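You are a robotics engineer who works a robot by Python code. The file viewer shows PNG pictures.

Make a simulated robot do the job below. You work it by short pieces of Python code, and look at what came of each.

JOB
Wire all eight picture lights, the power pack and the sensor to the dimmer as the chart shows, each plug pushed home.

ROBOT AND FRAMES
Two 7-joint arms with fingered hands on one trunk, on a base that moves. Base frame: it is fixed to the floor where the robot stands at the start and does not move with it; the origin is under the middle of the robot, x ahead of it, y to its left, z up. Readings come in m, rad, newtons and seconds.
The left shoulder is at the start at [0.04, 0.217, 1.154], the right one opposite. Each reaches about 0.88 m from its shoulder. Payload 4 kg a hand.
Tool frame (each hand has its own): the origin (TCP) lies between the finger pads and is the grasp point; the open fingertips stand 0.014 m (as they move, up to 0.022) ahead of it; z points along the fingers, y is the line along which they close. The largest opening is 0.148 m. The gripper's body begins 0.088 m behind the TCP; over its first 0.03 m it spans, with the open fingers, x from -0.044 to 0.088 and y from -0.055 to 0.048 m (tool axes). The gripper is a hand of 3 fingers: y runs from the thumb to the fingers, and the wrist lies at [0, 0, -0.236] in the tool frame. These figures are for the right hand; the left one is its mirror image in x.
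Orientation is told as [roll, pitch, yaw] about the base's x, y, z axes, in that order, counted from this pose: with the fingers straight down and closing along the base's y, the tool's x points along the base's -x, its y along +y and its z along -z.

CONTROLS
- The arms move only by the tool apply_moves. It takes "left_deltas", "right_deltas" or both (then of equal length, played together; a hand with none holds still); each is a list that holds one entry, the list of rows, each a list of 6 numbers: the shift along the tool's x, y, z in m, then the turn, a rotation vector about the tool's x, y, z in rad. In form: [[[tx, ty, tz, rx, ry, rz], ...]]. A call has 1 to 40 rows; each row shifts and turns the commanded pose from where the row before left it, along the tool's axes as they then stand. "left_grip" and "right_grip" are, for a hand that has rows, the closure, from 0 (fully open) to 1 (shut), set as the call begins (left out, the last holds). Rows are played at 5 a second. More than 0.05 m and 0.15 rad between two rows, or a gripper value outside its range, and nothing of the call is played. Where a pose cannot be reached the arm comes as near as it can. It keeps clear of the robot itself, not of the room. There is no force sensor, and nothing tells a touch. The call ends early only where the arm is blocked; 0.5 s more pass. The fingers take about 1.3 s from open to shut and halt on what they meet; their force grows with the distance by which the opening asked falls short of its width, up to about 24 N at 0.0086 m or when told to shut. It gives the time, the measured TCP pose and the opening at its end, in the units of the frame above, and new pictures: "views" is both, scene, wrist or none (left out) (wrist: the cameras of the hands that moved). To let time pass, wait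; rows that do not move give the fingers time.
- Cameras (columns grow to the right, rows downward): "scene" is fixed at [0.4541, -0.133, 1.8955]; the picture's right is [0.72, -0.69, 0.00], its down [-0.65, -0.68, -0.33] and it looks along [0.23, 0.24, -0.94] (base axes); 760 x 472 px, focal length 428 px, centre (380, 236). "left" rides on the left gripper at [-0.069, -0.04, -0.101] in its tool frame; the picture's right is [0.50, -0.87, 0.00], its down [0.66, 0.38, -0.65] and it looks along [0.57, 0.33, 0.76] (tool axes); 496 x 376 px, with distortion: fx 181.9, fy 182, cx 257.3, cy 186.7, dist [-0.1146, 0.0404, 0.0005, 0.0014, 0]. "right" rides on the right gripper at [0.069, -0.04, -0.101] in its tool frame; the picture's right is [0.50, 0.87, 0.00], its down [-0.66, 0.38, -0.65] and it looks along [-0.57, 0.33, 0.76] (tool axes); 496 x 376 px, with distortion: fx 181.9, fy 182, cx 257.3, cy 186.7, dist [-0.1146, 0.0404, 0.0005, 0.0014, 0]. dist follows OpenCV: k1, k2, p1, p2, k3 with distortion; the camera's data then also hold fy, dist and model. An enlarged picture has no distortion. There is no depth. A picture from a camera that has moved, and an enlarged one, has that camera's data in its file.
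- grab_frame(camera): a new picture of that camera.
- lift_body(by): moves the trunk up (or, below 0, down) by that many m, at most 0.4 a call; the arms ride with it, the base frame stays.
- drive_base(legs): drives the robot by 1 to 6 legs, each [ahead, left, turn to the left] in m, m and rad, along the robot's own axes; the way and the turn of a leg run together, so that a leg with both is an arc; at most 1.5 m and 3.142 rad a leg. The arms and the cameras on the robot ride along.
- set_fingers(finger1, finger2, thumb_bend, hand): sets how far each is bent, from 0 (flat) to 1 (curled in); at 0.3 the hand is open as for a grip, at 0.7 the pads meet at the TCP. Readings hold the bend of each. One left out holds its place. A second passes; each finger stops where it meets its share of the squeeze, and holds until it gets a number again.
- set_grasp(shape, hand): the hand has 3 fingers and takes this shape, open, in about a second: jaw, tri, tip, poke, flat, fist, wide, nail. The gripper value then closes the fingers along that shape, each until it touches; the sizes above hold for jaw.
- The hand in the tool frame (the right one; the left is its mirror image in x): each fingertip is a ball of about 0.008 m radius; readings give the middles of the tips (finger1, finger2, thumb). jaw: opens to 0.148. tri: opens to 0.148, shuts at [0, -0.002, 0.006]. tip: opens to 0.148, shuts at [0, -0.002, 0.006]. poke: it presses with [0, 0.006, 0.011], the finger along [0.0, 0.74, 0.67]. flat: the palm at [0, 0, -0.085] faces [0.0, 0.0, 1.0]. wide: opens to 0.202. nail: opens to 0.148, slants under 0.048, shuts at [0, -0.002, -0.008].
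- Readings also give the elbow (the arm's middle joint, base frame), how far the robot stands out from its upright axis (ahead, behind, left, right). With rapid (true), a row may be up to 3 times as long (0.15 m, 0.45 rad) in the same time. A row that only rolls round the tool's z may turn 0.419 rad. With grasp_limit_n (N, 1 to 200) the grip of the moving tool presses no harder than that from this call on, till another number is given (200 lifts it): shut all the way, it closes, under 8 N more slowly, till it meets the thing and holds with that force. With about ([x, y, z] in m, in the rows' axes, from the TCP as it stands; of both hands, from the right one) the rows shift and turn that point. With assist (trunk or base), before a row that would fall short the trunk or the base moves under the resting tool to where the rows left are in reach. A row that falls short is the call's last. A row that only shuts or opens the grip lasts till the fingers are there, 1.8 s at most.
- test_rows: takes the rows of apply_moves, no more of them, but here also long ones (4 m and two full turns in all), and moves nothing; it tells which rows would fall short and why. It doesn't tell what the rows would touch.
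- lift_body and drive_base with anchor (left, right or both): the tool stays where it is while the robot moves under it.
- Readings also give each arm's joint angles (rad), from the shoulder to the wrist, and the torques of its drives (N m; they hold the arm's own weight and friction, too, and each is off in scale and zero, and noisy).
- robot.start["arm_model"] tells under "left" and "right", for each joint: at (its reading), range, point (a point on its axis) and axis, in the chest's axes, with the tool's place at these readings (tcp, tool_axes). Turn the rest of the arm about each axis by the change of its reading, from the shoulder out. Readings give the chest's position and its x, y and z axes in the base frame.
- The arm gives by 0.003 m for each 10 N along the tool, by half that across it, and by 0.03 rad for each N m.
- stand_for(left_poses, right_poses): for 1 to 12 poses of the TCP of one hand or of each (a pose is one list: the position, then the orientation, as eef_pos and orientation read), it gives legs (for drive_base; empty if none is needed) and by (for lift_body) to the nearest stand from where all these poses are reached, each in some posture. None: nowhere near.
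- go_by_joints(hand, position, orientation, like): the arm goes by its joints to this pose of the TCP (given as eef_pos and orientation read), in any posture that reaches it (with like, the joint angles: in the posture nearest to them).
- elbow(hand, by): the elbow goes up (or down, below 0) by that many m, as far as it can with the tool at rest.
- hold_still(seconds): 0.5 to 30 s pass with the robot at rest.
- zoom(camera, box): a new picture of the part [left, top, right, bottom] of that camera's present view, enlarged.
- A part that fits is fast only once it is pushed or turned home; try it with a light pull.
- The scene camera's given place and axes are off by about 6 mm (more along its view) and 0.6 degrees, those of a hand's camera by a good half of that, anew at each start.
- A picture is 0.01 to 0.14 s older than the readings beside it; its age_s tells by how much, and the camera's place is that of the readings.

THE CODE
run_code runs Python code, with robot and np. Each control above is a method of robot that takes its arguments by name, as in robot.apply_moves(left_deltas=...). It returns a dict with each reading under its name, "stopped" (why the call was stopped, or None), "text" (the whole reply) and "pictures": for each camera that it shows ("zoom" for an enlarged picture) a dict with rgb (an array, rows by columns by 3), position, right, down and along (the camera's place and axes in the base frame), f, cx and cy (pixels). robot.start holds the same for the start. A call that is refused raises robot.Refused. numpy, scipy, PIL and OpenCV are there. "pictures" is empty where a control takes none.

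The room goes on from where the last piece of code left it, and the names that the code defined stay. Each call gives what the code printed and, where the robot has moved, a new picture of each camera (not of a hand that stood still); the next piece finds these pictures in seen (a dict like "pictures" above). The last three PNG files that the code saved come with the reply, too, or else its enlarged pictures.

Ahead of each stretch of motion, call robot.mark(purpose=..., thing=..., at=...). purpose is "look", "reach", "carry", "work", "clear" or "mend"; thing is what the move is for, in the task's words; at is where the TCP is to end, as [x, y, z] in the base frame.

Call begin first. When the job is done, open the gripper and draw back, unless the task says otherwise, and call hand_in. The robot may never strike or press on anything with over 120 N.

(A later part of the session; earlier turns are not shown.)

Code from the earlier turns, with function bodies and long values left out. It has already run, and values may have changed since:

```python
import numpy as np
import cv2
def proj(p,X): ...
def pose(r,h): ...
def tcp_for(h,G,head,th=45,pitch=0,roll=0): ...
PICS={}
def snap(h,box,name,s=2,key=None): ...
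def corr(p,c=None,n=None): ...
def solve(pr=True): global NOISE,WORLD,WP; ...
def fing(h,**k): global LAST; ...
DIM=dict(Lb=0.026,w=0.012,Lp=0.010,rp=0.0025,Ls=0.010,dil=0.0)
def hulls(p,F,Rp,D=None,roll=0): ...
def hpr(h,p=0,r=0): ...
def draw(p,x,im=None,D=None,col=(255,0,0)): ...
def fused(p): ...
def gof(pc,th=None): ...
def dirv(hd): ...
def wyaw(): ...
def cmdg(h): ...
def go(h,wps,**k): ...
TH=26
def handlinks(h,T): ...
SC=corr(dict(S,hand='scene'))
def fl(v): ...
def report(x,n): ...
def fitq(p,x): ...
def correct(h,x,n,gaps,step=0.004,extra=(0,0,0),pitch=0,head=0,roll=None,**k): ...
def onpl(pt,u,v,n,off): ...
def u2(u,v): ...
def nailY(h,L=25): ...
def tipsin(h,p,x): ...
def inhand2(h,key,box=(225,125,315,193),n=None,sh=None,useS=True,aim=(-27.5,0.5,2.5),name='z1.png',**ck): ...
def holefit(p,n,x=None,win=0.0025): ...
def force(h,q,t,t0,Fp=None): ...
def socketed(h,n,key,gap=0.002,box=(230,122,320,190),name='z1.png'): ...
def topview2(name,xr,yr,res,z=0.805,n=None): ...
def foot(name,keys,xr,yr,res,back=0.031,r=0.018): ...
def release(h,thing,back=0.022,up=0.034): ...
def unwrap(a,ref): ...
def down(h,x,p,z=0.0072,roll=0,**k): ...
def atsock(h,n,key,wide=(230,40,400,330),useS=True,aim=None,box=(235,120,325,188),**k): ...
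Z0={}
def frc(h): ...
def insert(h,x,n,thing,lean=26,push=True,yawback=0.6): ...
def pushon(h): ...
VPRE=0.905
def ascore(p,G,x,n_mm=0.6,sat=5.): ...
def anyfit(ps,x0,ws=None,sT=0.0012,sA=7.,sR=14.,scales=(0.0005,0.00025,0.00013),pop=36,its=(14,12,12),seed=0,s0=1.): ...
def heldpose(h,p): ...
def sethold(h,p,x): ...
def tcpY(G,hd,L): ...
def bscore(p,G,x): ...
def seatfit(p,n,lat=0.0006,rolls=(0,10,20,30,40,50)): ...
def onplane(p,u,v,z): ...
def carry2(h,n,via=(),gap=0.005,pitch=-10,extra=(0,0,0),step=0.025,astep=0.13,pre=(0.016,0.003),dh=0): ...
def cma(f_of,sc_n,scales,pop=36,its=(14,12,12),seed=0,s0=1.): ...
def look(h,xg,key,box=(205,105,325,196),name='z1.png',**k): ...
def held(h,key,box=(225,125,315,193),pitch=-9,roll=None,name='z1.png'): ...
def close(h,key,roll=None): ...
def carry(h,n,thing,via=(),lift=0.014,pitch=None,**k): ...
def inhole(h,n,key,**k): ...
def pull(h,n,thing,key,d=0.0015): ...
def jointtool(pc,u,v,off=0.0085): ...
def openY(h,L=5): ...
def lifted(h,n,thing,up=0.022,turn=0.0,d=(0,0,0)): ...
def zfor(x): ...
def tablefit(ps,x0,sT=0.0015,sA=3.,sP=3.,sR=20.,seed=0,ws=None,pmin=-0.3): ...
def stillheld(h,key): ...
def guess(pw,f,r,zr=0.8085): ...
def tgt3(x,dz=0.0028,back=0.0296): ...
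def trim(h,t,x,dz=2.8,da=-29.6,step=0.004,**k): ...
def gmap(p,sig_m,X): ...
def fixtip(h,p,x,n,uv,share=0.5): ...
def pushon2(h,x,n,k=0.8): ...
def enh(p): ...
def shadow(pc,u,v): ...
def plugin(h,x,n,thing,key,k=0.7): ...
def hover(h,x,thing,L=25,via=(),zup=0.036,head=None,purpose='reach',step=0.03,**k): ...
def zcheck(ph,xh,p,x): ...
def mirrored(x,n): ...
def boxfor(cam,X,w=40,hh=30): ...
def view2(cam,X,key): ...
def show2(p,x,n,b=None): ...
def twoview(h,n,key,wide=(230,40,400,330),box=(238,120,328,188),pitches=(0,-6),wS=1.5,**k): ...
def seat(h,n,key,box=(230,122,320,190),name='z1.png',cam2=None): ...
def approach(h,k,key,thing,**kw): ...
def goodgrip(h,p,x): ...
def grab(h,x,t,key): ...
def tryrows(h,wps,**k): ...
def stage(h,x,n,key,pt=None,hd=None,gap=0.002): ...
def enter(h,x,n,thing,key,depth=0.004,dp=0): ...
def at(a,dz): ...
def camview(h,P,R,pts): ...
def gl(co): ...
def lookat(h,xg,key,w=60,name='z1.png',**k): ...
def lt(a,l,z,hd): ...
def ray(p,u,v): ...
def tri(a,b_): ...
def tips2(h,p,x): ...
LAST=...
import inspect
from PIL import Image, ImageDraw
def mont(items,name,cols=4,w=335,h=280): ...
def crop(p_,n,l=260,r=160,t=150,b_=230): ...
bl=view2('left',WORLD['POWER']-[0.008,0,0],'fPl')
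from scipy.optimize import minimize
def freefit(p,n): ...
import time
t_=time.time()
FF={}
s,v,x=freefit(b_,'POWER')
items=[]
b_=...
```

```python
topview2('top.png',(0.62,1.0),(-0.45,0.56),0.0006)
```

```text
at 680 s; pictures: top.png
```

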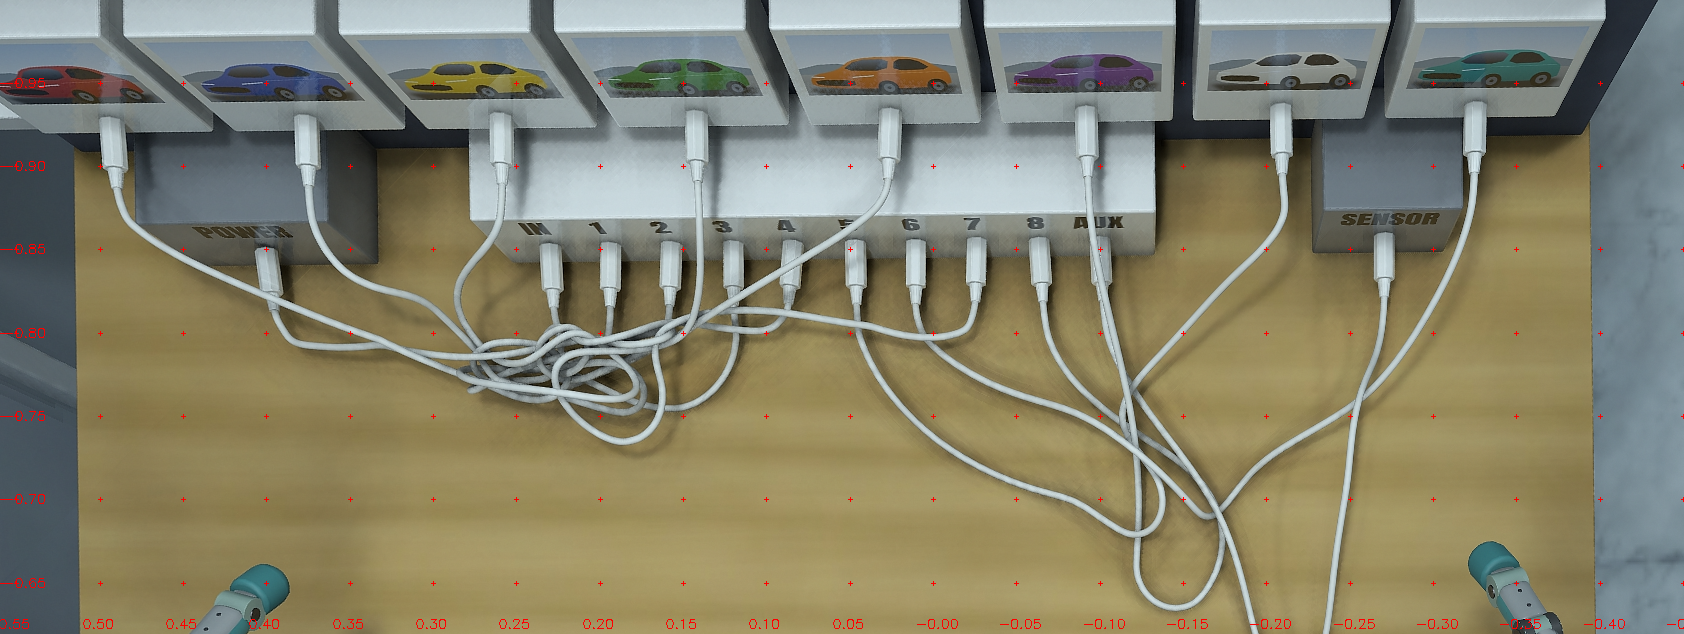

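```python
import types
F_=[(k,str(inspect.signature(v))) for k,v in list(globals().items()) if isinstance(v,types.FunctionType) and v.__module__==seat.__module__]
print('; '.join(k+s for k,s in F_))
for k,v in LAST.items():
    if k not in('pictures','text'):print(k,np.round(v,3) if not isinstance(v,(str,dict,type(None))) else v)
for nm in ['VPRE','LEAN','ROLL','BIAS','SB','Z0','INS','MID','LD','ZADD','GF','HELD','CMD','OFF2']:
    print(nm,globals().get(nm))
```

```text
pts(p, x, D, n_mm=0.5); edgefit(ps, x0, free=(0, 1, 2, 3, 4, 5), dims=(), rngs=(0.0012, 0.0007, 0.0004, 0.0003), sig=(0.005, 0.005, 0.005, 8, 8, 15), bias=0.0); drawE(p, x, E, D=None); multifit(p, x, rolls=(-15, 0, 15), **k); _gf(h, th); sethold(h, p, x); slide_to_z(pc, x, z); wyaw(); front(n, gap); leftv(hd); griptarget(h, x, side=0.0015, dz=0.007); chain(r_, z_); handpts(h, r1, r3); cmdg(h); _play(h, rows, pr=True, **k); go(h, wps, **k); angs(key, dirv_, mid, dist, i, off=0.0095); findplug(h, xg, key, box=(190, 100, 310, 191), name='z1.png', z=None); state(h, x, key, name='z1.png', box=(205, 115, 288, 178), pr=True, wide=False); tpath(h, wps, step=0.03, astep=0.12); tgo(h, wps, **k); Rdown(yaw); handlinks(h, T); showlinks(h); locate(h, key, box=(130, 60, 496, 230), s=2, pr=True); two(h, key, box=(205, 110, 305, 186), sbox=None, n='IN'); ring(im, p, n, rs=(0.0033, 0.004), col=(0, 255, 0)); pivot(h, ang, d=(0, 0, 0), pair=(0, 2), axis=None, step=0.002, astep=0.07, **k); wlinks(h, r=None); turn(h, rv, d=(0, 0, 0), pair=(0, 2), at=None, step=0.002, astep=0.07, **k); insock(h, n, key, gap=0.005, head=0, box=(170, 100, 340, 229), wide=(200, 60, 496, 200), name='z1.png', free=(0, 1, 3, 5), gaps=(-0.003, -0.0015, 0, 0.0015), sh=None); about(P, R, g, Q, gn); pinch(h, L=45, g=(0, 0.0065, 0.0062)); slide(pc, x,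 dd); held_x(pc); check(h, n, key, box=(225, 110, 315, 178), wide=(230, 40, 400, 330), scene=True, fit=True); correct(h, x, n, gaps, step=0.004, extra=(0, 0, 0), pitch=0, head=0, roll=None, **k); j5(dc=(0, 0, 0), hd=0, pi_=0, ro=0, gap=0.002); nudge(h, d, step=0.002, **k); home(h, n, key, name='z1.png', box=(225, 110, 315, 178), wide=(230, 40, 400, 330)); flip(q); postures(h, P, R, cp, zmin=0.95); marg1(h, P, R, cp, zmin=0.93); splug(xy, hd, key='sp', name=None, z=None); survey(name='top.png', xr=(0.46, 0.92), yr=(-0.42, 0.52), res=0.0006, z=0.806); TV(u, v); gtarget(x, z=0.0088); fl(v); letgo(h, thing); look(h, xg, key, box=(205, 105, 325, 196), name='z1.png', **k); down(h, x, p, z=0.0072, roll=0, **k); tool_x(pc, x); world_x(pc, t); inhand(h, key, roll=0, box=(222, 112, 312, 180), name='z2.png', x0=None, aim=(0.8, 1.8)); sdepth(h, p, x, key, name='z1.png', n=None, rng=(-0.008, 0.0081), show=True); inhand2(h, key, box=(225, 125, 315, 193), n=None, sh=None, useS=True, aim=(-27.5, 0.5, 2.5), name='z1.png', **ck); report(x, n); atsock(h, n, key, wide=(230, 40, 400, 330), useS=True, aim=None, box=(235, 120, 325, 188), **k); gradmaps(p, sig); escore(G, pt, nn, j, sh); coarse(p, gm, A, dhs=array([-30, -26, -22, -18, -14, -10,  -6,  -2,   2,   6,  10,  14,  18,  22,  26,  30]), dps=array([-12,  -8,  -4,   0,   4,   8,  12,  16,  20]), back=0.033, win=0.003); fitq(p, x); enter(h, x, n, thing, key, depth=0.004, dp=0); onpl(pt, u, v, n, off); u2(u, v); f(h, r=None, th=None); nailY(h, L=25); tipsin(h, p, x); holefit(p, n, x=None, win=0.0025); seat(h, n, key, box=(230, 122, 320, 190), name='z1.png', cam2=None); force(h, q, t, t0, Fp=None); socketed(h, n, key, gap=0.002, box=(230, 122, 320, 190), name='z1.png'); topview2(name, xr, yr, res, z=0.805, n=None); foot(name, keys, xr, yr,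 res, back=0.031, r=0.018); release(h, thing, back=0.022, up=0.034); unwrap(a, ref); hover(h, x, thing, L=25, via=(), zup=0.036, head=None, purpose='reach', step=0.03, **k); close(h, key, roll=None); carry(h, n, thing, via=(), lift=0.014, pitch=None, **k); frc(h); insert(h, x, n, thing, lean=26, push=True, yawback=0.6); pushon(h); pull(h, n, thing, key, d=0.0015); gmap(p, sig_m, X); ascore(p, G, x, n_mm=0.6, sat=5.0); anyfit(ps, x0, ws=None, sT=0.0012, sA=7.0, sR=14.0, scales=(0.0005, 0.00025, 0.00013), pop=36, its=(14, 12, 12), seed=0, s0=1.0); heldpose(h, p); twoview(h, n, key, wide=(230, 40, 400, 330), box=(238, 120, 328, 188), pitches=(0, -6), wS=1.5, **k); tcpY(G, hd, L); bscore(p, G, x); seatfit(p, n, lat=0.0006, rolls=(0, 10, 20, 30, 40, 50)); carry2(h, n, via=(), gap=0.005, pitch=-10, extra=(0, 0, 0), step=0.025, astep=0.13, pre=(0.016, 0.003), dh=0); pushon2(h, x, n, k=0.8); cma(f_of, sc_n, scales, pop=36, its=(14, 12, 12), seed=0, s0=1.0); tablefit(ps, x0, sT=0.0015, sA=3.0, sP=3.0, sR=20.0, seed=0, ws=None, pmin=-0.3); held(h, key, box=(225, 125, 315, 193), pitch=-9, roll=None, name='z1.png'); inhole(h, n, key, **k); jointtool(pc, u, v, off=0.0085); openY(h, L=5); zfor(x); lifted(h, n, thing, up=0.022, turn=0.0, d=(0, 0, 0)); trim(h, t, x, dz=2.8, da=-29.6, step=0.004, **k); stillheld(h, key); plugin(h, x, n, thing, key, k=0.7); guess(pw, f, r, zr=0.8085); tgt3(x, dz=0.0028, back=0.0296); show2(p, x, n, b=None); fixtip(h, p, x, n, uv, share=0.5); enh(p); shadow(pc, u, v); zcheck(ph, xh, p, x); mirrored(x, n); boxfor(cam, X, w=40, hh=30); view2(cam, X, key); approach(h, k, key, thing, **kw); goodgrip(h, p, x); grab(h, x, t, key); tryrows(h, wps, **k); stage(h, x, n, key, pt=None, hd=None, gap=0.002); at(a, dz); tips2(h, p, x); camview(h, P, R, pts); gl(co); f_(h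, p=0, r=0); lookat(h, xg, key, w=60, name='z1.png', **k); lt(a, l, z, hd); mont(items, name, cols=4, w=335, h=280); freefit(p, n)
stopped None
time_s 679.7
left_eef_pos [0.538 0.309 0.983]
left_orientation [-0.573  0.134  1.308]
left_finger_gap 0.147
left_shape nail
left_bend [0.3 0.3 0.3]
left_fingertips [[-0.071  0.041  0.006]
 [ 0.071  0.041  0.006]
 [ 0.    -0.082  0.006]]
left_joint angles [ 2.534  1.382 -2.14   2.34  -1.873  1.431  0.333]
left_joint torques [ 6.22 -9.05  5.66 -2.68 -0.23 -0.51  0.17]
left_elbow [0.235 0.569 1.128]
right_eef_pos [ 0.549 -0.308  0.985]
right_orientation [-0.569 -0.128  1.844]
right_finger_gap 0.147
right_shape nail
right_bend [0.3 0.3 0.3]
right_fingertips [[ 0.07   0.042  0.006]
 [-0.072  0.041  0.005]
 [ 0.    -0.081  0.007]]
right_joint angles [ 2.14   1.386 -1.709  2.306 -1.929  1.536  0.279]
right_joint torques [ 9.58 -6.55  5.47 -2.14 -0.73 -0.46 -0.2 ]
right_elbow [ 0.255 -0.57   1.107]
left joints allow a turn about the tool's z of [ 3.316 -2.618]
right joints allow a turn about the tool's z of [ 2.618 -3.316]
trunk travel left (down, up) [-0.226  0.28 ]
robot x, y, heading [ 0.134 -0.003  0.003]
stands out [0.503 0.276 0.642 0.639]
chest position [ 0.132 -0.     1.057]
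chest axes [[ 1.     0.001 -0.003]
 [-0.001  1.     0.   ]
 [ 0.003 -0.     1.   ]]
VPRE 0.905
LEAN {'left': 21, 'right': 25}
ROLL {'left': np.float64(4.073115711029204), 'right': np.float64(30.179999171628005)}
BIAS {'left': array([ 0.   ,  0.   , -0.001]), 'right': array([-0.001, -0.002, -0.001])}
SB {'left': 0.0, 'right': 0.0}
Z0 {'left': array([22.46,  2.43,  2.  , -5.13, -0.46, -1.29,  0.2 ]), 'right': array([25.42, -0.28,  5.8 , -2.88, -0.87, -0.78, -0.3 ])}
INS {'left': (array([0.847, 0.009, 0.932]), array([[ 0.034, -0.901,  0.433],
       [-0.999, -0.03 ,  0.015],
       [-0.001, -0.433, -0.901]]), array([-0.001,  0.003, -0.009])), 'right': (array([ 0.848, -0.205,  0.929]), array([[ 0.045, -0.898,  0.437],
       [-0.999, -0.04 ,  0.021],
       [-0.001, -0.438, -0.899]]), array([-0.001,  0.004, -0.011]))}
MID {'left': array([-0.032,  0.002,  0.004]), 'right': array([-0.033, -0.002,  0.005])}
LD {'g12': array([ 0.169,  0.168, -1.   ]), 'i14': array([ 0.166,  0.128, -1.   ])}
ZADD {'left': 0.0004, 'right': 0.0005}
GF {'left': (array([-0.006, -0.005, -0.008]), array([-0.452,  0.892, -0.018])), 'right': (array([ 0.007, -0.002,  0.002]), array([-0.531, -0.79 , -0.305]))}
HELD {'left': (array([ 0.   ,  0.007, -0.009]), array([[ 0.   , -1.   ,  0.   ],
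       [-0.934, -0.   , -0.358],
       [ 0.358,  0.   , -0.934]])), 'right': (array([ 0.   ,  0.007, -0.009]), array([[ 0.   , -1.   ,  0.   ],
       [-0.906, -0.   , -0.423],
       [ 0.423,  0.   , -0.906]]))}
CMD {'left': (array([0.54 , 0.31 , 0.985]), array([[-0.262, -0.831,  0.49 ],
       [-0.956,  0.153, -0.252],
       [ 0.135, -0.534, -0.835]])), 'right': (array([ 0.55 , -0.31 ,  0.985]), array([[ 0.262, -0.831,  0.49 ],
       [-0.956, -0.153,  0.252],
       [-0.135, -0.534, -0.835]]))}
OFF2 {('left', 'SENSOR'): array([-0.001,  0.   ,  0.   ])}
at 680 s; pictures: none, as the robot has not moved
```

```python
cl=robot.grab_frame(camera='left')['pictures']['left'];cr=robot.grab_frame(camera='right')['pictures']['right']
M=np.hstack([cv2.resize(cl['rgb'],None,fx=1.6,fy=1.6,interpolation=cv2.INTER_CUBIC),cv2.resize(cr['rgb'],None,fx=1.6,fy=1.6,interpolation=cv2.INTER_CUBIC)])
Image.fromarray(M).save('z1.png')
for h in('left','right'):print(h,camview(h,*pose(LAST,h),['POWER','red','blue','IN']))
u=proj(SC,WORLD['POWER'])[0];print(u)
sp=snap('scene',[u[0]-45,u[1]-40,u[0]+75,u[1]+60],None,s=2,key='rcS');Image.fromarray(sp['rgb']).save('z2.png');print(sp['rgb'].shape)
```

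```text
left (array([0.539, 0.395, 1.08 ]), {'POWER': (319, -258, 0.39), 'red': (4053, -13789, 0.38), 'blue': (559, -401, 0.38), 'IN': (345, 24, 0.43)})
right (array([ 0.551, -0.393,  1.082]), {'POWER': (129, 181, 0.87), 'red': (99, 187, 0.9), 'blue': (99, 175, 0.8), 'IN': (134, 160, 0.73)})
[352.491 146.021]
(944, 1520, 3)
at 680 s; pictures: z1.png, z2.png
```

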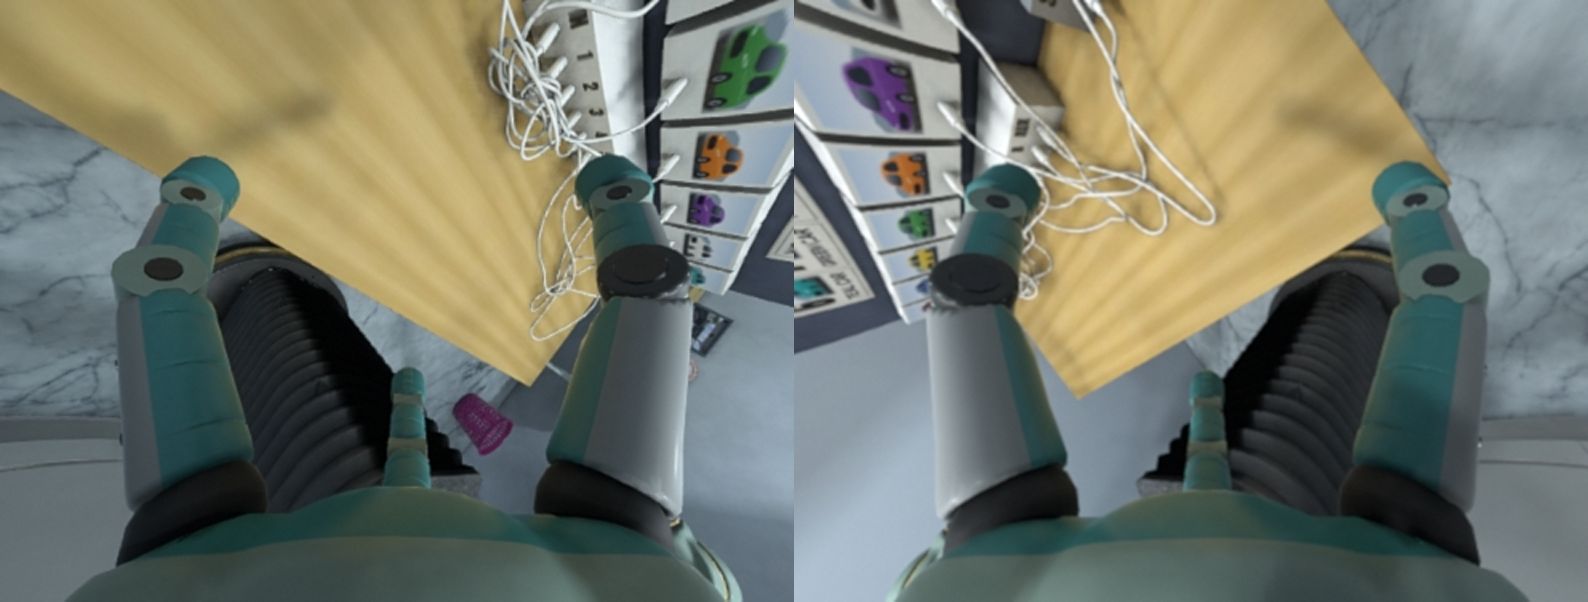

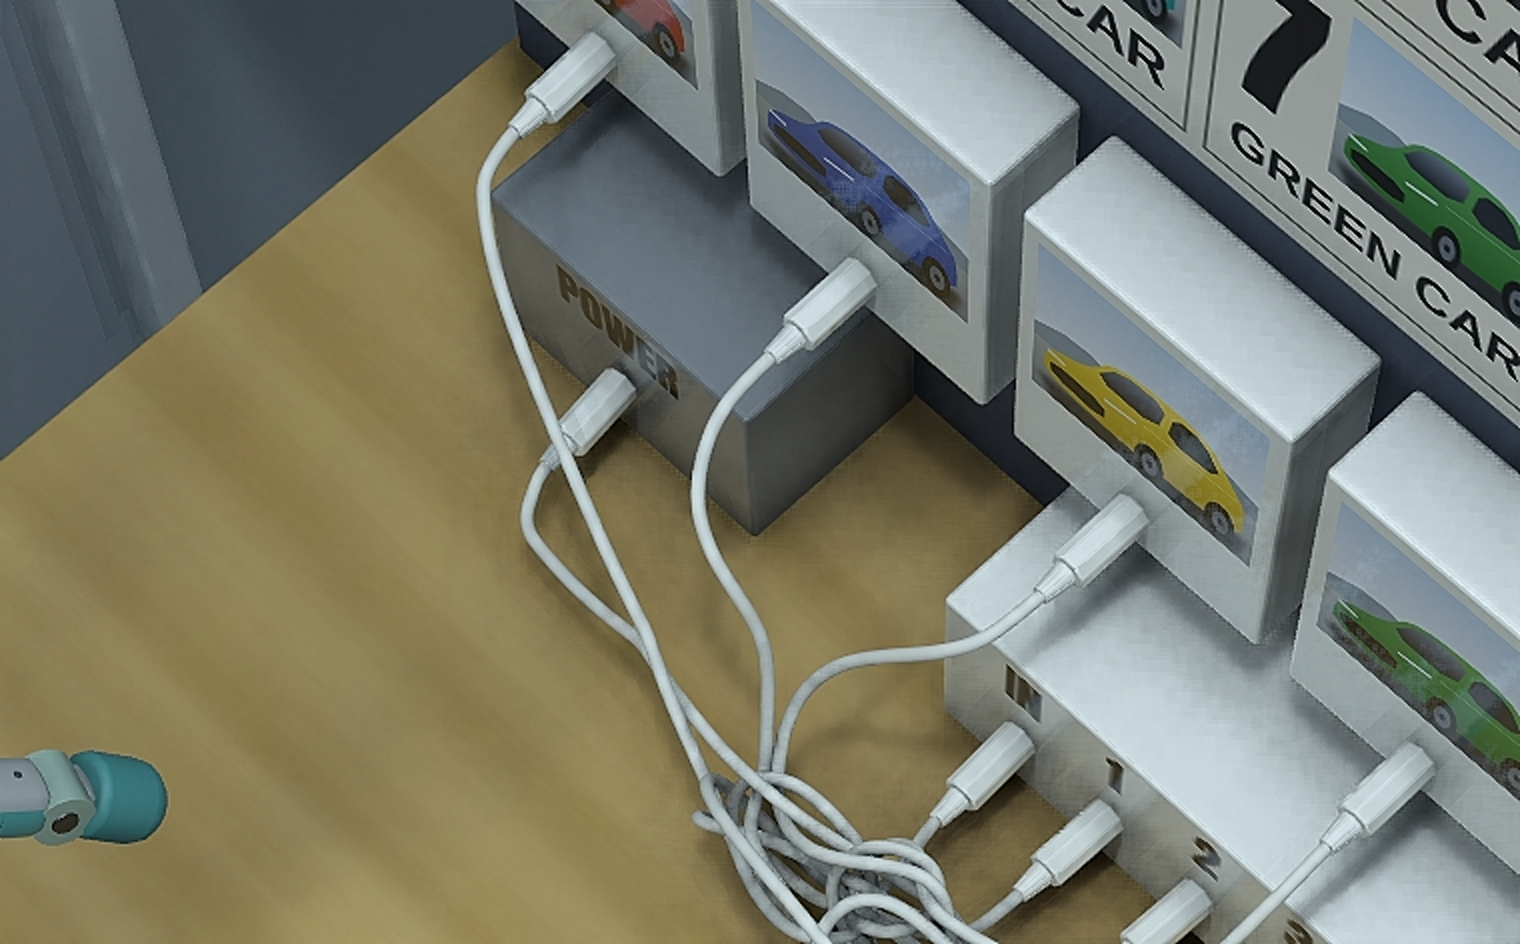

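```python
pl_=fused(snap('left',[290,0,400,83],None,s=2,key='rcL'));Image.fromarray(pl_['rgb']).save('z1.png');print(pl_['rgb'].shape)
spc=corr(sp)
def ray(p,uv):
    d=np.array(p['along'])+np.array(p['right'])*(uv[0]-p['cx'])/p['f']+np.array(p['down'])*(uv[1]-p['cy'])/p['f'];return d/np.linalg.norm(d)
def atz(p,uv,z):
    d=ray(p,uv);return np.array(p['position'])+d*(z-p['position'][2])/d[2]
print(proj(spc,WORLD['POWER']),proj(spc,WORLD['red']))
im=pl_['rgb'].copy()
for uv,col in[((702,775),(255,0,0)),((675,715),(255,128,0)),((715,740),(0,0,255)),((765,778),(0,160,255))]:
    for z in np.arange(0.81,0.901,0.01):
        u=proj(pl_,atz(spc,uv,z))[0];cv2.circle(im,tuple(u.astype(int)),3,col,-1);cv2.putText(im,'%d'%round(z*100),tuple(u.astype(int)+[3,-3]),0,0.4,col,1)
Image.fromarray(im).save('z1.png')
```

```text
(750, 992, 3)
[[623.125 377.82 ]] [[602.053  48.233]]
at 680 s; pictures: z1.png
```

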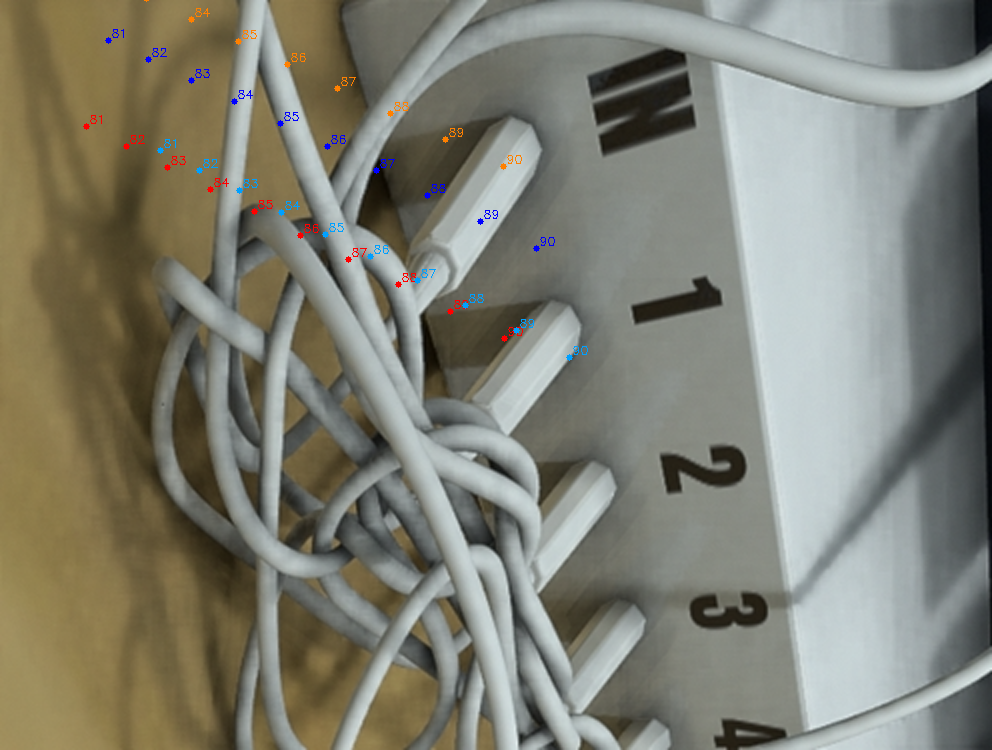

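```python
red3=np.array([atz(spc,u,z) for u,z in[((515,132),0.920),((492,160),0.918),((483,195),0.914),((490,250),0.908),((515,330),0.899),((555,435),0.887),((600,550),0.873),((645,650),0.860),((675,715),0.852),((702,775),0.845)]])
pow3=np.array([atz(spc,u,z) for u,z in[((546,462),0.829),((530,495),0.829),((528,525),0.830),((550,562),0.832),((600,612),0.838),((640,648),0.842),((715,740),0.851),((765,778),0.854)]])
blu3=np.array([atz(spc,u,z) for u,z in[((772,355),0.920),((730,395),0.916),((700,460),0.905),((700,525),0.89),((730,585),0.872),((762,640),0.855),((768,720),0.845),((762,775),0.84)]])
print(red3.round(3),pow3.round(3),blu3.round(3),sep='\n')
def dens(P,n=8):return np.vstack([np.linspace(P[i],P[i+1],n,endpoint=False) for i in range(len(P)-1)]+[P[-1:]])
CORDS={'red':dens(red3),'pow':dens(pow3[1:]),'blue':dens(blu3)}
TT=np.array([[-0.013,0.007,-0.008],[0.013,0.007,-0.008],[0,0.0207,-0.0462]])
def handballs(T=TT):
    L_=handlinks('left',T);B=[];
    for n,c in L_.items():
        for i,(r0,r1) in enumerate([(0.014,0.012),(0.011,0.010),(0.0095,0.008)]):
            for t in np.linspace(0,1,7):B.append((n,*(c[i]*(1-t)+c[i+1]*t),r0*(1-t)+r1*t))
    for z in(-0.095,-0.11,-0.125,-0.14):
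        for a_ in np.arange(0,360,20):B.append(('body',0.036*np.cos(np.radians(a_)),0.036*np.sin(np.radians(a_)),z,0.013))
    B.append(('cam',-0.069,-0.04,-0.11,0.025))
    return B
HB=handballs();HBn=np.array([b_[0] for b_ in HB]);HBp=np.array([b_[1:4] for b_ in HB]);HBr=np.array([b_[4] for b_ in HB])
def poseY(G,hd,L,ro):
    t=np.radians(L);f=np.array([0,-np.cos(t),np.sin(t)]);up=np.array([0,-np.sin(t),-np.cos(t)]);R=hpr(hd,0,ro)@np.stack([f,np.cross(up,f),up],1).T;return np.array(G)-R@np.array([0,0.0074,-0.0093]),R
def clear(P,R):
    W=P+HBp@R.T;out={}
    for k,C in CORDS.items():
        d=np.linalg.norm(W[:,None]-C[None],axis=2).min(1)-HBr-0.002;i=d.argmin();out[k]=(round(d[i]*1e3),str(HBn[i]))
    out['table']=round((W[:,2]-HBr-0.8014).min()*1e3);return out
xP=FF['POWER'][1].copy();GP=tgt3(xP);print(xP,GP)
for L in(26,35,42,50,58):
    for ro in(0,-10,-20):
        print(L,ro,clear(*poseY(GP,xP[3],L,ro)))
print(handlinks('left',TT))
```

```text
[[0.842 0.424 0.92 ]
 [0.832 0.423 0.918]
 [0.824 0.419 0.914]
 [0.815 0.408 0.908]
 [0.806 0.388 0.899]
 [0.795 0.362 0.887]
 [0.784 0.332 0.873]
 [0.775 0.306 0.86 ]
 [0.77  0.288 0.852]
 [0.765 0.272 0.845]]
[[0.807 0.385 0.829]
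 [0.796 0.38  0.829]
 [0.788 0.373 0.83 ]
 [0.784 0.358 0.832]
 [0.781 0.333 0.838]
 [0.78  0.315 0.842]
 [0.773 0.275 0.851]
 [0.774 0.255 0.854]]
[[0.844 0.322 0.92 ]
 [0.828 0.323 0.916]
 [0.812 0.319 0.905]
 [0.804 0.311 0.89 ]
 [0.803 0.299 0.872]
 [0.803 0.287 0.855]
 [0.79  0.271 0.845]
 [0.778 0.262 0.84 ]]
[ 0.841  0.389  0.828  8.242  0.    32.999] [0.812 0.385 0.832]
26 0 {'red': (-9, 'f2'), 'pow': (1, 'f2'), 'blue': (21, 'body'), 'table': 21}
26 -10 {'red': (-7, 'f2'), 'pow': (6, 'f2'), 'blue': (27, 'f2'), 'table': 15}
26 -20 {'red': (-13, 'th'), 'pow': (10, 'f2'), 'blue': (29, 'f2'), 'table': 10}
35 0 {'red': (-5, 'th'), 'pow': (-5, 'f2'), 'blue': (26, 'body'), 'table': 19}
35 -10 {'red': (-13, 'th'), 'pow': (2, 'f2'), 'blue': (30, 'f2'), 'table': 13}
35 -20 {'red': (-6, 'th'), 'pow': (8, 'f2'), 'blue': (31, 'f2'), 'table': 8}
42 0 {'red': (-11, 'th'), 'pow': (-10, 'f2'), 'blue': (31, 'body'), 'table': 18}
42 -10 {'red': (-9, 'th'), 'pow': (-1, 'f2'), 'blue': (32, 'f2'), 'table': 12}
42 -20 {'red': (-1, 'th'), 'pow': (5, 'f2'), 'blue': (32, 'f2'), 'table': 7}
50 0 {'red': (-11, 'th'), 'pow': (-13, 'f2'), 'blue': (38, 'f2'), 'table': 16}
50 -10 {'red': (-4, 'th'), 'pow': (-6, 'f2'), 'blue': (35, 'f2'), 'table': 10}
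50 -20 {'red': (4, 'th'), 'pow': (1, 'f2'), 'blue': (33, 'f2'), 'table': 5}
58 0 {'red': (-5, 'th'), 'pow': (-8, 'f2'), 'blue': (41, 'f2'), 'table': 14}
58 -10 {'red': (1, 'th'), 'pow': (-11, 'f2'), 'blue': (37, 'f2'), 'table': 9}
58 -20 {'red': (8, 'f2'), 'pow': (-3, 'f2'), 'blue': (34, 'f2'), 'table': 2}
{'f1': array([[-0.035,  0.02 , -0.098],
       [-0.049,  0.028, -0.042],
       [-0.032,  0.018, -0.015],
       [-0.013,  0.007, -0.008]]), 'f2': array([[ 0.035,  0.02 , -0.098],
       [ 0.049,  0.028, -0.042],
       [ 0.032,  0.018, -0.015],
       [ 0.013,  0.007, -0.008]]), 'th': array([[ 0.   , -0.04 , -0.098],
       [ 0.   , -0.031, -0.041],
       [ 0.   ,  0.002, -0.033],
       [ 0.   ,  0.021, -0.046]])}
at 680 s; pictures: none, as the robot has not moved
```

```python
a_=dirv(xP[3]);GP=xP[:3]-0.0299*a_+[0,0,0.002]
for L,ro,hd in[(48,-15,5),(48,-15,0),(48,-15,-6),(45,-15,-6),(50,-18,0),(52,-15,0)]:
    print('L,ro,hd',L,ro,hd)
    for d in[(-0.06,0.01,0.022),(-0.04,0.006,0.02),(-0.025,0.003,0.018),(-0.012,0,0.014),(-0.004,0,0.008),(0,0,0),(0.004,0.005,0)]:
        print('  ',d,clear(*poseY(GP+d,hd,L,ro)))
nailY('left',48);G0,e0=cmdg('left');print(G0,e0)
print(tryrows('left',[(GP+[-0.05,0.008,0.022],2,0,-15,0.035),(GP,2,0,-15,0.02),(GP+[0.012,0.005,0],0,0,-15,0.02)]))
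print(np.allclose(tcp_for('left',GP,2,TH,0,-15)[1],poseY(GP,2,48,-15)[1]),tcp_for('left',GP,2,TH,0,-15)[0],poseY(GP,2,48,-15)[0])
```

```text
L,ro,hd 48 -15 5
   (-0.06, 0.01, 0.022) {'red': (41, 'f2'), 'pow': (34, 'f2'), 'blue': (74, 'f2'), 'table': 28}
   (-0.04, 0.006, 0.02) {'red': (23, 'th'), 'pow': (17, 'f2'), 'blue': (59, 'f2'), 'table': 26}
   (-0.025, 0.003, 0.018) {'red': (8, 'th'), 'pow': (8, 'f2'), 'blue': (48, 'f2'), 'table': 24}
   (-0.012, 0, 0.014) {'red': (-1, 'th'), 'pow': (4, 'f2'), 'blue': (39, 'f2'), 'table': 20}
   (-0.004, 0, 0.008) {'red': (-3, 'th'), 'pow': (2, 'f2'), 'blue': (36, 'f2'), 'table': 14}
   (0, 0, 0) {'red': (-1, 'th'), 'pow': (-4, 'f2'), 'blue': (37, 'f2'), 'table': 6}
   (0.004, 0.005, 0) {'red': (0, 'th'), 'pow': (-1, 'f2'), 'blue': (39, 'f2'), 'table': 6}
L,ro,hd 48 -15 0
   (-0.06, 0.01, 0.022) {'red': (42, 'th'), 'pow': (34, 'f2'), 'blue': (77, 'f2'), 'table': 28}
   (-0.04, 0.006, 0.02) {'red': (22, 'th'), 'pow': (18, 'f2'), 'blue': (62, 'f2'), 'table': 26}
   (-0.025, 0.003, 0.018) {'red': (7, 'th'), 'pow': (9, 'f2'), 'blue': (52, 'f2'), 'table': 24}
   (-0.012, 0, 0.014) {'red': (-2, 'th'), 'pow': (3, 'f2'), 'blue': (44, 'f2'), 'table': 20}
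   (-0.004, 0, 0.008) {'red': (-3, 'th'), 'pow': (1, 'f2'), 'blue': (40, 'f2'), 'table': 14}
   (0, 0, 0) {'red': (-1, 'th'), 'pow': (-5, 'f2'), 'blue': (41, 'f2'), 'table': 6}
   (0.004, 0.005, 0) {'red': (0, 'th'), 'pow': (-2, 'f2'), 'blue': (43, 'f2'), 'table': 6}
L,ro,hd 48 -15 -6
   (-0.06, 0.01, 0.022) {'red': (40, 'th'), 'pow': (35, 'f2'), 'blue': (80, 'f2'), 'table': 28}
   (-0.04, 0.006, 0.02) {'red': (20, 'th'), 'pow': (19, 'f2'), 'blue': (65, 'f2'), 'table': 26}
   (-0.025, 0.003, 0.018) {'red': (6, 'th'), 'pow': (10, 'f2'), 'blue': (55, 'f2'), 'table': 24}
   (-0.012, 0, 0.014) {'red': (-3, 'th'), 'pow': (3, 'f2'), 'blue': (48, 'f2'), 'table': 20}
   (-0.004, 0, 0.008) {'red': (-3, 'th'), 'pow': (0, 'f2'), 'blue': (46, 'f2'), 'table': 14}
   (0, 0, 0) {'red': (-1, 'th'), 'pow': (-5, 'f2'), 'blue': (47, 'f2'), 'table': 6}
   (0.004, 0.005, 0) {'red': (0, 'th'), 'pow': (-3, 'f2'), 'blue': (48, 'f2'), 'table': 6}
L,ro,hd 45 -15 -6
   (-0.06, 0.01, 0.022) {'red': (38, 'th'), 'pow': (35, 'f2'), 'blue': (80, 'f2'), 'table': 29}
   (-0.04, 0.006, 0.02) {'red': (18, 'th'), 'pow': (19, 'f2'), 'blue': (65, 'f2'), 'table': 27}
   (-0.025, 0.003, 0.018) {'red': (4, 'th'), 'pow': (11, 'f2'), 'blue': (55, 'f2'), 'table': 25}
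   (-0.012, 0, 0.014) {'red': (-4, 'th'), 'pow': (4, 'f2'), 'blue': (48, 'f2'), 'table': 21}
   (-0.004, 0, 0.008) {'red': (-5, 'th'), 'pow': (1, 'f2'), 'blue': (45, 'f2'), 'table': 15}
   (0, 0, 0) {'red': (-3, 'th'), 'pow': (-4, 'f2'), 'blue': (46, 'f2'), 'table': 7}
   (0.004, 0.005, 0) {'red': (-3, 'th'), 'pow': (-2, 'f2'), 'blue': (48, 'f2'), 'table': 7}
L,ro,hd 50 -18 0
   (-0.06, 0.01, 0.022) {'red': (43, 'f2'), 'pow': (35, 'f2'), 'blue': (76, 'f2'), 'table': 26}
   (-0.04, 0.006, 0.02) {'red': (24, 'th'), 'pow': (19, 'f2'), 'blue': (61, 'f2'), 'table': 24}
   (-0.025, 0.003, 0.018) {'red': (10, 'th'), 'pow': (10, 'f2'), 'blue': (51, 'f2'), 'table': 22}
   (-0.012, 0, 0.014) {'red': (1, 'th'), 'pow': (5, 'f2'), 'blue': (43, 'f2'), 'table': 18}
   (-0.004, 0, 0.008) {'red': (0, 'th'), 'pow': (2, 'f2'), 'blue': (41, 'f2'), 'table': 12}
   (0, 0, 0) {'red': (3, 'th'), 'pow': (-4, 'f2'), 'blue': (42, 'f2'), 'table': 4}
   (0.004, 0.005, 0) {'red': (4, 'th'), 'pow': (-1, 'f2'), 'blue': (43, 'f2'), 'table': 4}
L,ro,hd 52 -15 0
   (-0.06, 0.01, 0.022) {'red': (44, 'f2'), 'pow': (34, 'f2'), 'blue': (77, 'f2'), 'table': 27}
   (-0.04, 0.006, 0.02) {'red': (25, 'th'), 'pow': (18, 'f2'), 'blue': (62, 'f2'), 'table': 25}
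   (-0.025, 0.003, 0.018) {'red': (10, 'th'), 'pow': (8, 'f2'), 'blue': (52, 'f2'), 'table': 23}
   (-0.012, 0, 0.014) {'red': (0, 'th'), 'pow': (3, 'f2'), 'blue': (44, 'f2'), 'table': 19}
   (-0.004, 0, 0.008) {'red': (-1, 'th'), 'pow': (0, 'f2'), 'blue': (41, 'f2'), 'table': 13}
   (0, 0, 0) {'red': (2, 'th'), 'pow': (-6, 'f2'), 'blue': (42, 'f2'), 'table': 5}
   (0.004, 0.005, 0) {'red': (3, 'th'), 'pow': (-4, 'f2'), 'blue': (44, 'f2'), 'table': 5}
[0.529 0.313 0.989] [-17.479  15.243  -8.02 ]
every row is in reach
left fingertips at the last pose, as now bent (base frame): [[0.812, 0.449, 0.776], [0.812, 0.312, 0.813], [0.894, 0.404, 0.883]]
True [0.823 0.385 0.83 ] [0.823 0.385 0.83 ]
at 680 s; pictures: scene
```

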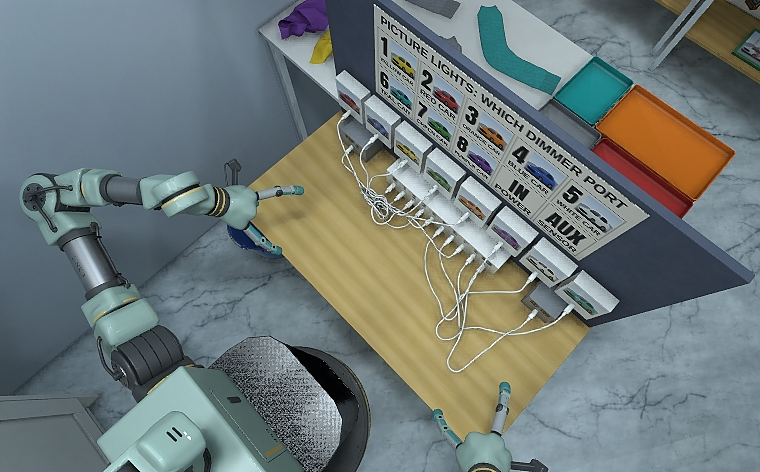

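```python
h='left';nailY(h,48);HD,RO=3.0,-13.0
robot.mark(purpose='mend',thing='plug in the power pack, drawn 1 mm out by its cord',at=fl(tcp_for(h,GP,HD,TH,0,RO)[0]))
G0,e0=cmdg(h);Gh=GP+[-0.045,0.006,0.024]
mid=(np.array([0.665,0.36,0.925]),(e0[0]+HD)/2,e0[1]/2,(e0[2]+RO)/2,0.032)
r=go(h,[mid,(Gh,HD,0,RO,0.025)],astep=0.12,left_grip=VPRE);T=np.array(r[h+'_fingertips']);print(T)
if max(abs(T[:,2]+0.008))>0.0025 or abs(T[2][1]+0.015)>0.003:LAST=robot.hold_still(seconds=0.5)
r=fing(h,thumb_bend=1.0);print(r[h+'_elbow'],r[h+'_fingertips'])
pw_=fused(snap(h,[130,20,470,278],'z0.png',s=2,key='y1w'))
p=fused(snap(h,boxfor(h,xP[:3]-0.018*a_,w=22),None,s=2,key='y1'))
Image.fromarray(draw(p,xP)).save('z1.png')
```

```text
t 682.6 left stop None G [0.765 0.391 0.852] hpr [  3.2  -0.3 -12.6] meas-cmd mm [-0.9  0.1 -2.5] [ 0.17 -0.29  0.39] q [ 1.78  1.11 -2.04  1.7  -2.31  0.64  0.97] tq [12.9 -1.4  7.1 -1.5 -0.2 -0.6  0.1]
[[-0.011  0.006 -0.009]
 [ 0.012  0.006 -0.008]
 [ 0.    -0.015 -0.008]]
bend [0.72, 0.71, 1.0] r [0.015 0.014 0.028] z [-0.008 -0.008 -0.04 ] pair dist 0.0406
[0.3557, 0.5298, 1.0818] [[-0.0134, 0.0072, -0.0083], [0.0124, 0.0065, -0.0082], [0.0002, 0.0281, -0.0404]]
at 685 s; pictures: scene, left, z0.png, z1.png
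```

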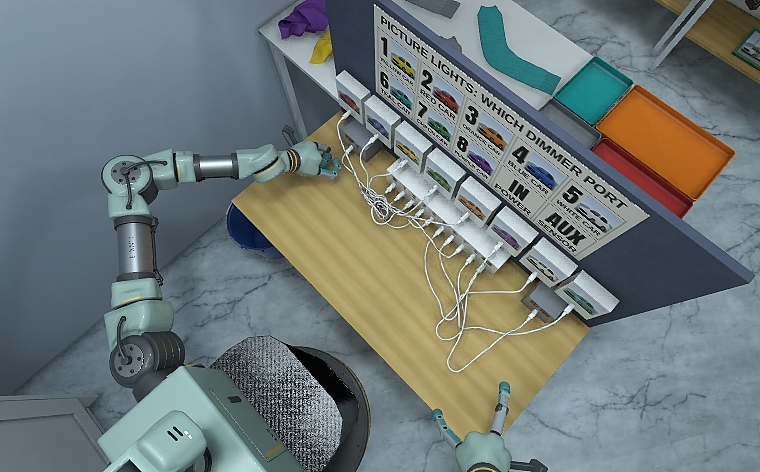

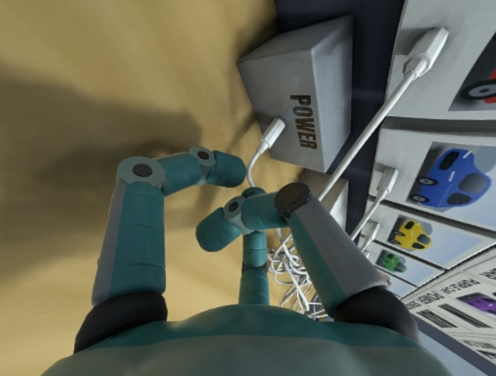

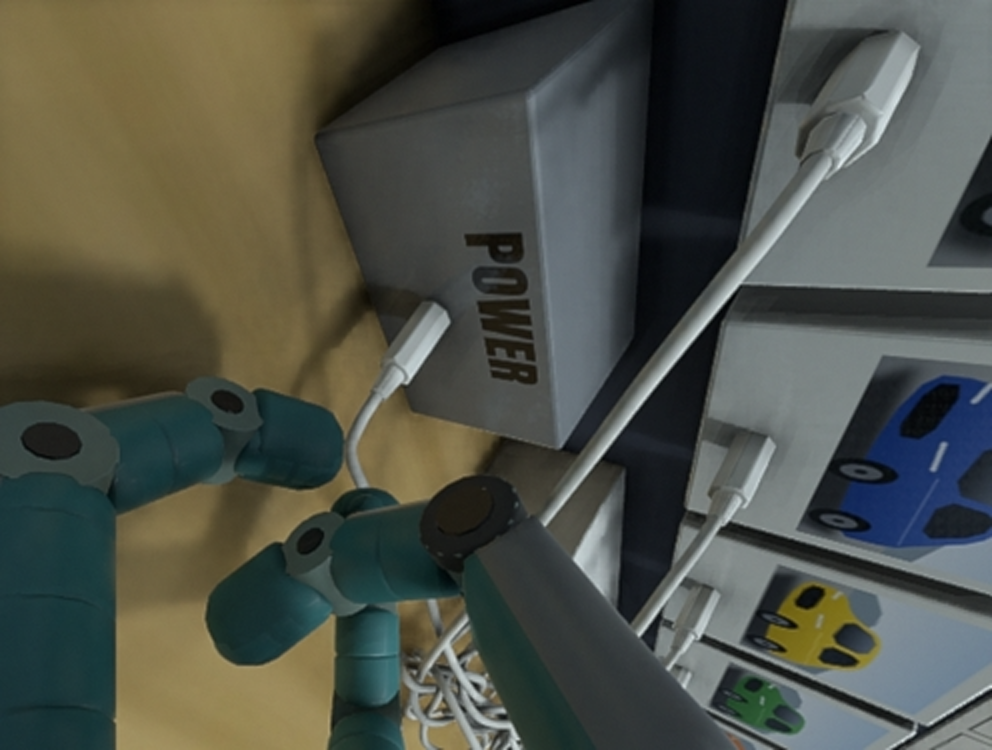

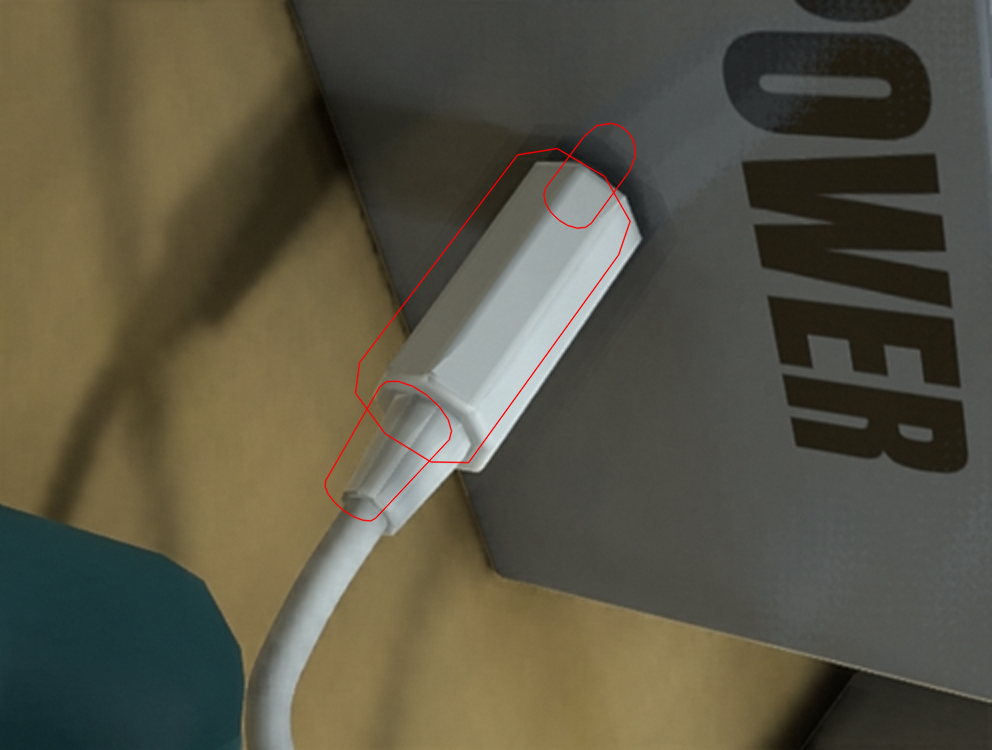

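```python
R_=[anyfit([p],xP.copy(),seed=s,sT=0.002,sA=3.0) for s in(0,1,2)]
for a in R_:print(a[0].round(4),a[1],a[2])
xh=max(R_,key=lambda a:a[1][0])[0]
Image.fromarray(draw(p,xh)).save('z1.png')
im=pw_['rgb'].copy()
for k,col in(('red',(255,0,0)),('pow',(0,0,255)),('blue',(0,200,255))):
    for u in proj(pw_,{'red':red3,'pow':pow3,'blue':blu3}[k]):cv2.circle(im,tuple(u.astype(int)),4,col,-1)
Image.fromarray(im).save('z0.png')
v=xh[:3]-p['position'];v/=np.linalg.norm(v);d=xh[:3]-xP[:3];print('view dir',v,'diff',d*1e3,'across',(d-v*(d@v))*1e3)
```

```text
[ 0.843  0.387  0.828  8.368  1.225 43.744] [213] [ 0.802 -1.043  0.14   0.042  0.408  0.768]
[ 0.843  0.387  0.828  8.385  1.254 43.805] [212] [ 0.788 -1.034  0.158  0.048  0.418  0.772]
[ 0.843  0.387  0.828  8.499  1.131 44.03 ] [213] [ 0.813 -1.072  0.113  0.086  0.377  0.788]
view dir [ 0.663 -0.475 -0.579] diff [ 1.587 -2.017 -0.405] across [ 0.099 -0.951  0.895]
at 685 s; pictures: z1.png, z0.png
```

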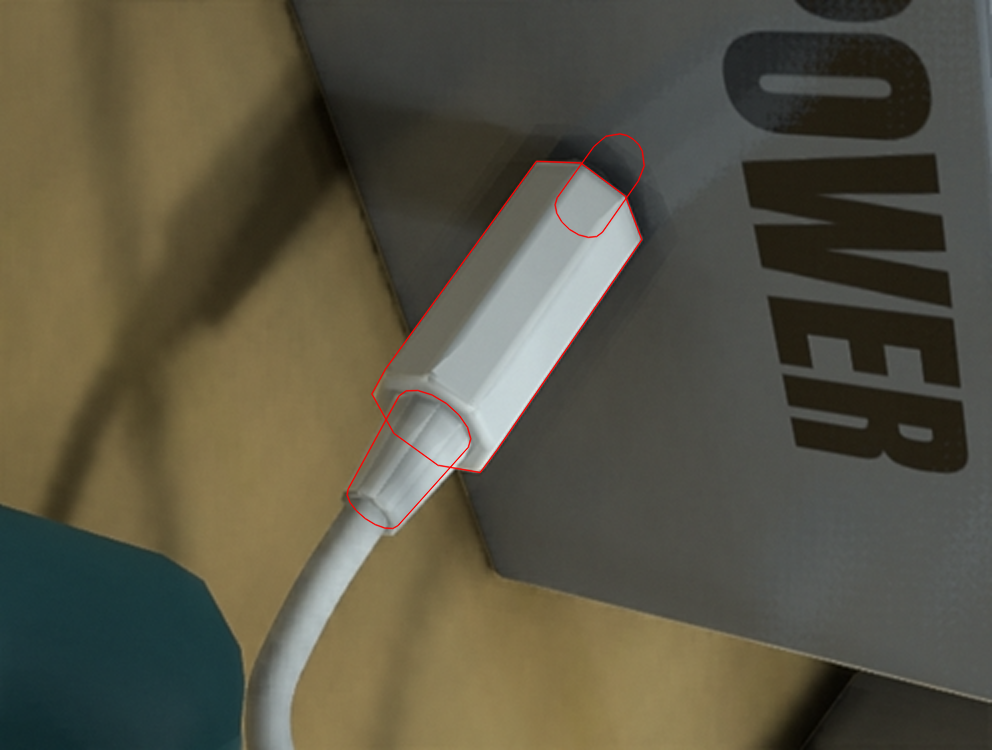

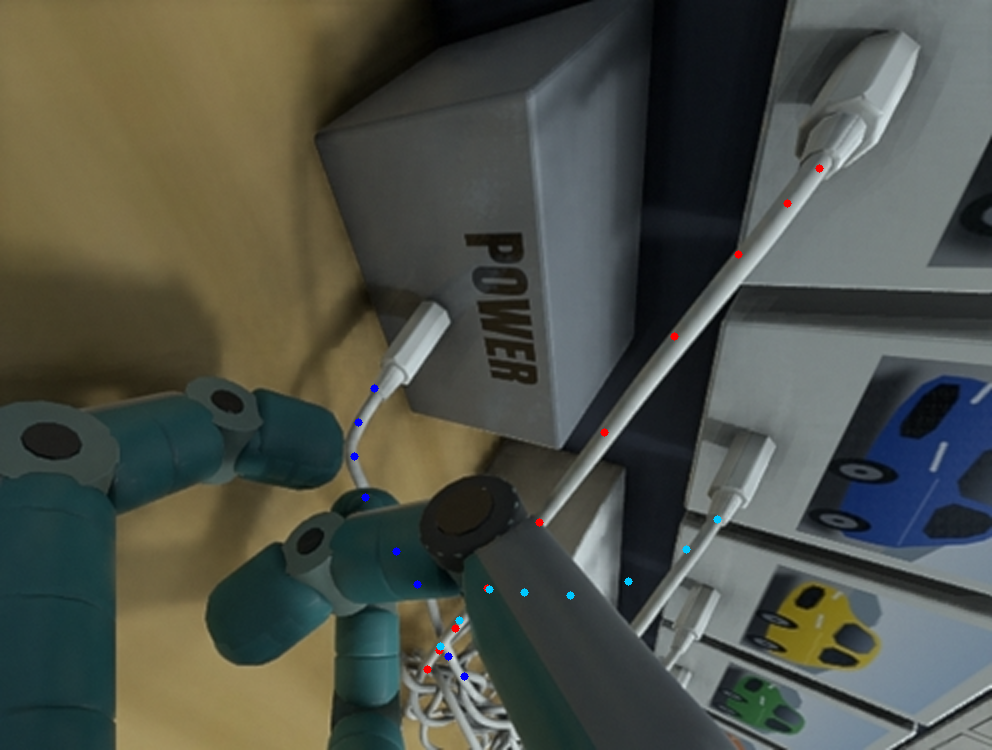

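```python
xm=xh.copy();xm[:3]=0.5*xh[:3]+0.5*(xP[:3]+d-v*(d@v))
Gc,ec=cmdg(h);Gm,em=gof(p);off=0.7*(Gc-Gm);print(off*1e3,ec-em)
Wp=hpr(xm[3],xm[4]);Gt=xm[:3]+Wp@np.array([-0.0303,0,0.0005])+off
Z0[h]=np.array(LAST[h+'_joint torques'])
robot.mark(purpose='mend',thing='plug in the power pack, drawn 1 mm out by its cord',at=fl(tcp_for(h,Gt,HD,TH,0,RO)[0]))
r=go(h,[(Gt+[-0.024,0.003,0.018],HD,0,RO,0.014),(Gt+[-0.011,0,0.014],HD,0,RO,0.01),(Gt+[-0.003,0,0.007],HD,0,RO,0.006),(Gt,HD,0,RO,0.003)]);frc(h);print(r[h+'_fingertips'])
pw_=fused(snap(h,[150,40,430,252],'z0.png',s=2,key='y2w'))
p=fused(snap(h,(215,110,325,193),None,s=2,key='y2'))
R_=[anyfit([p],xm.copy(),seed=s,sT=0.002,sA=3.0) for s in(0,1)];xh=max(R_,key=lambda a:a[1][0])[0];print(xh.round(4).tolist(),[a[1] for a in R_]);t=tipsin(h,p,xh)
Image.fromarray(draw(p,xh)).save('z1.png')
b_=view2('scene',WORLD['POWER']-[0.015,0,0],'y2s');Image.fromarray(b_['rgb']).resize((1000,621)).save('z2.png')
```

```text
[0.264 0.302 1.606] [-0.274  0.25  -0.446]
t 686.5 left stop None G [0.812 0.384 0.83 ] hpr [  3.2  -0.3 -12.6] meas-cmd mm [-0.6 -0.2 -1.3] [ 0.17 -0.29  0.39] q [ 1.7   0.98 -2.03  1.49 -2.21  0.54  0.94] tq [14.9 -0.1  6.9 -1.2 -0.3 -0.6  0.2]
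force [-3.9  0.9  3.1]
[[-0.0134, 0.0072, -0.0083], [0.0124, 0.0065, -0.0082], [0.0005, 0.0284, -0.0385]]
[0.843, 0.3863, 0.8276, 7.2844, 1.8919, 43.0941] [[183], [183]]
tips in plug frame [[-29.9, 14.7, -2.2], [-31.3, -10.3, 3.8]]
at 687 s; pictures: scene, left, z0.png, z1.png, z2.png
```

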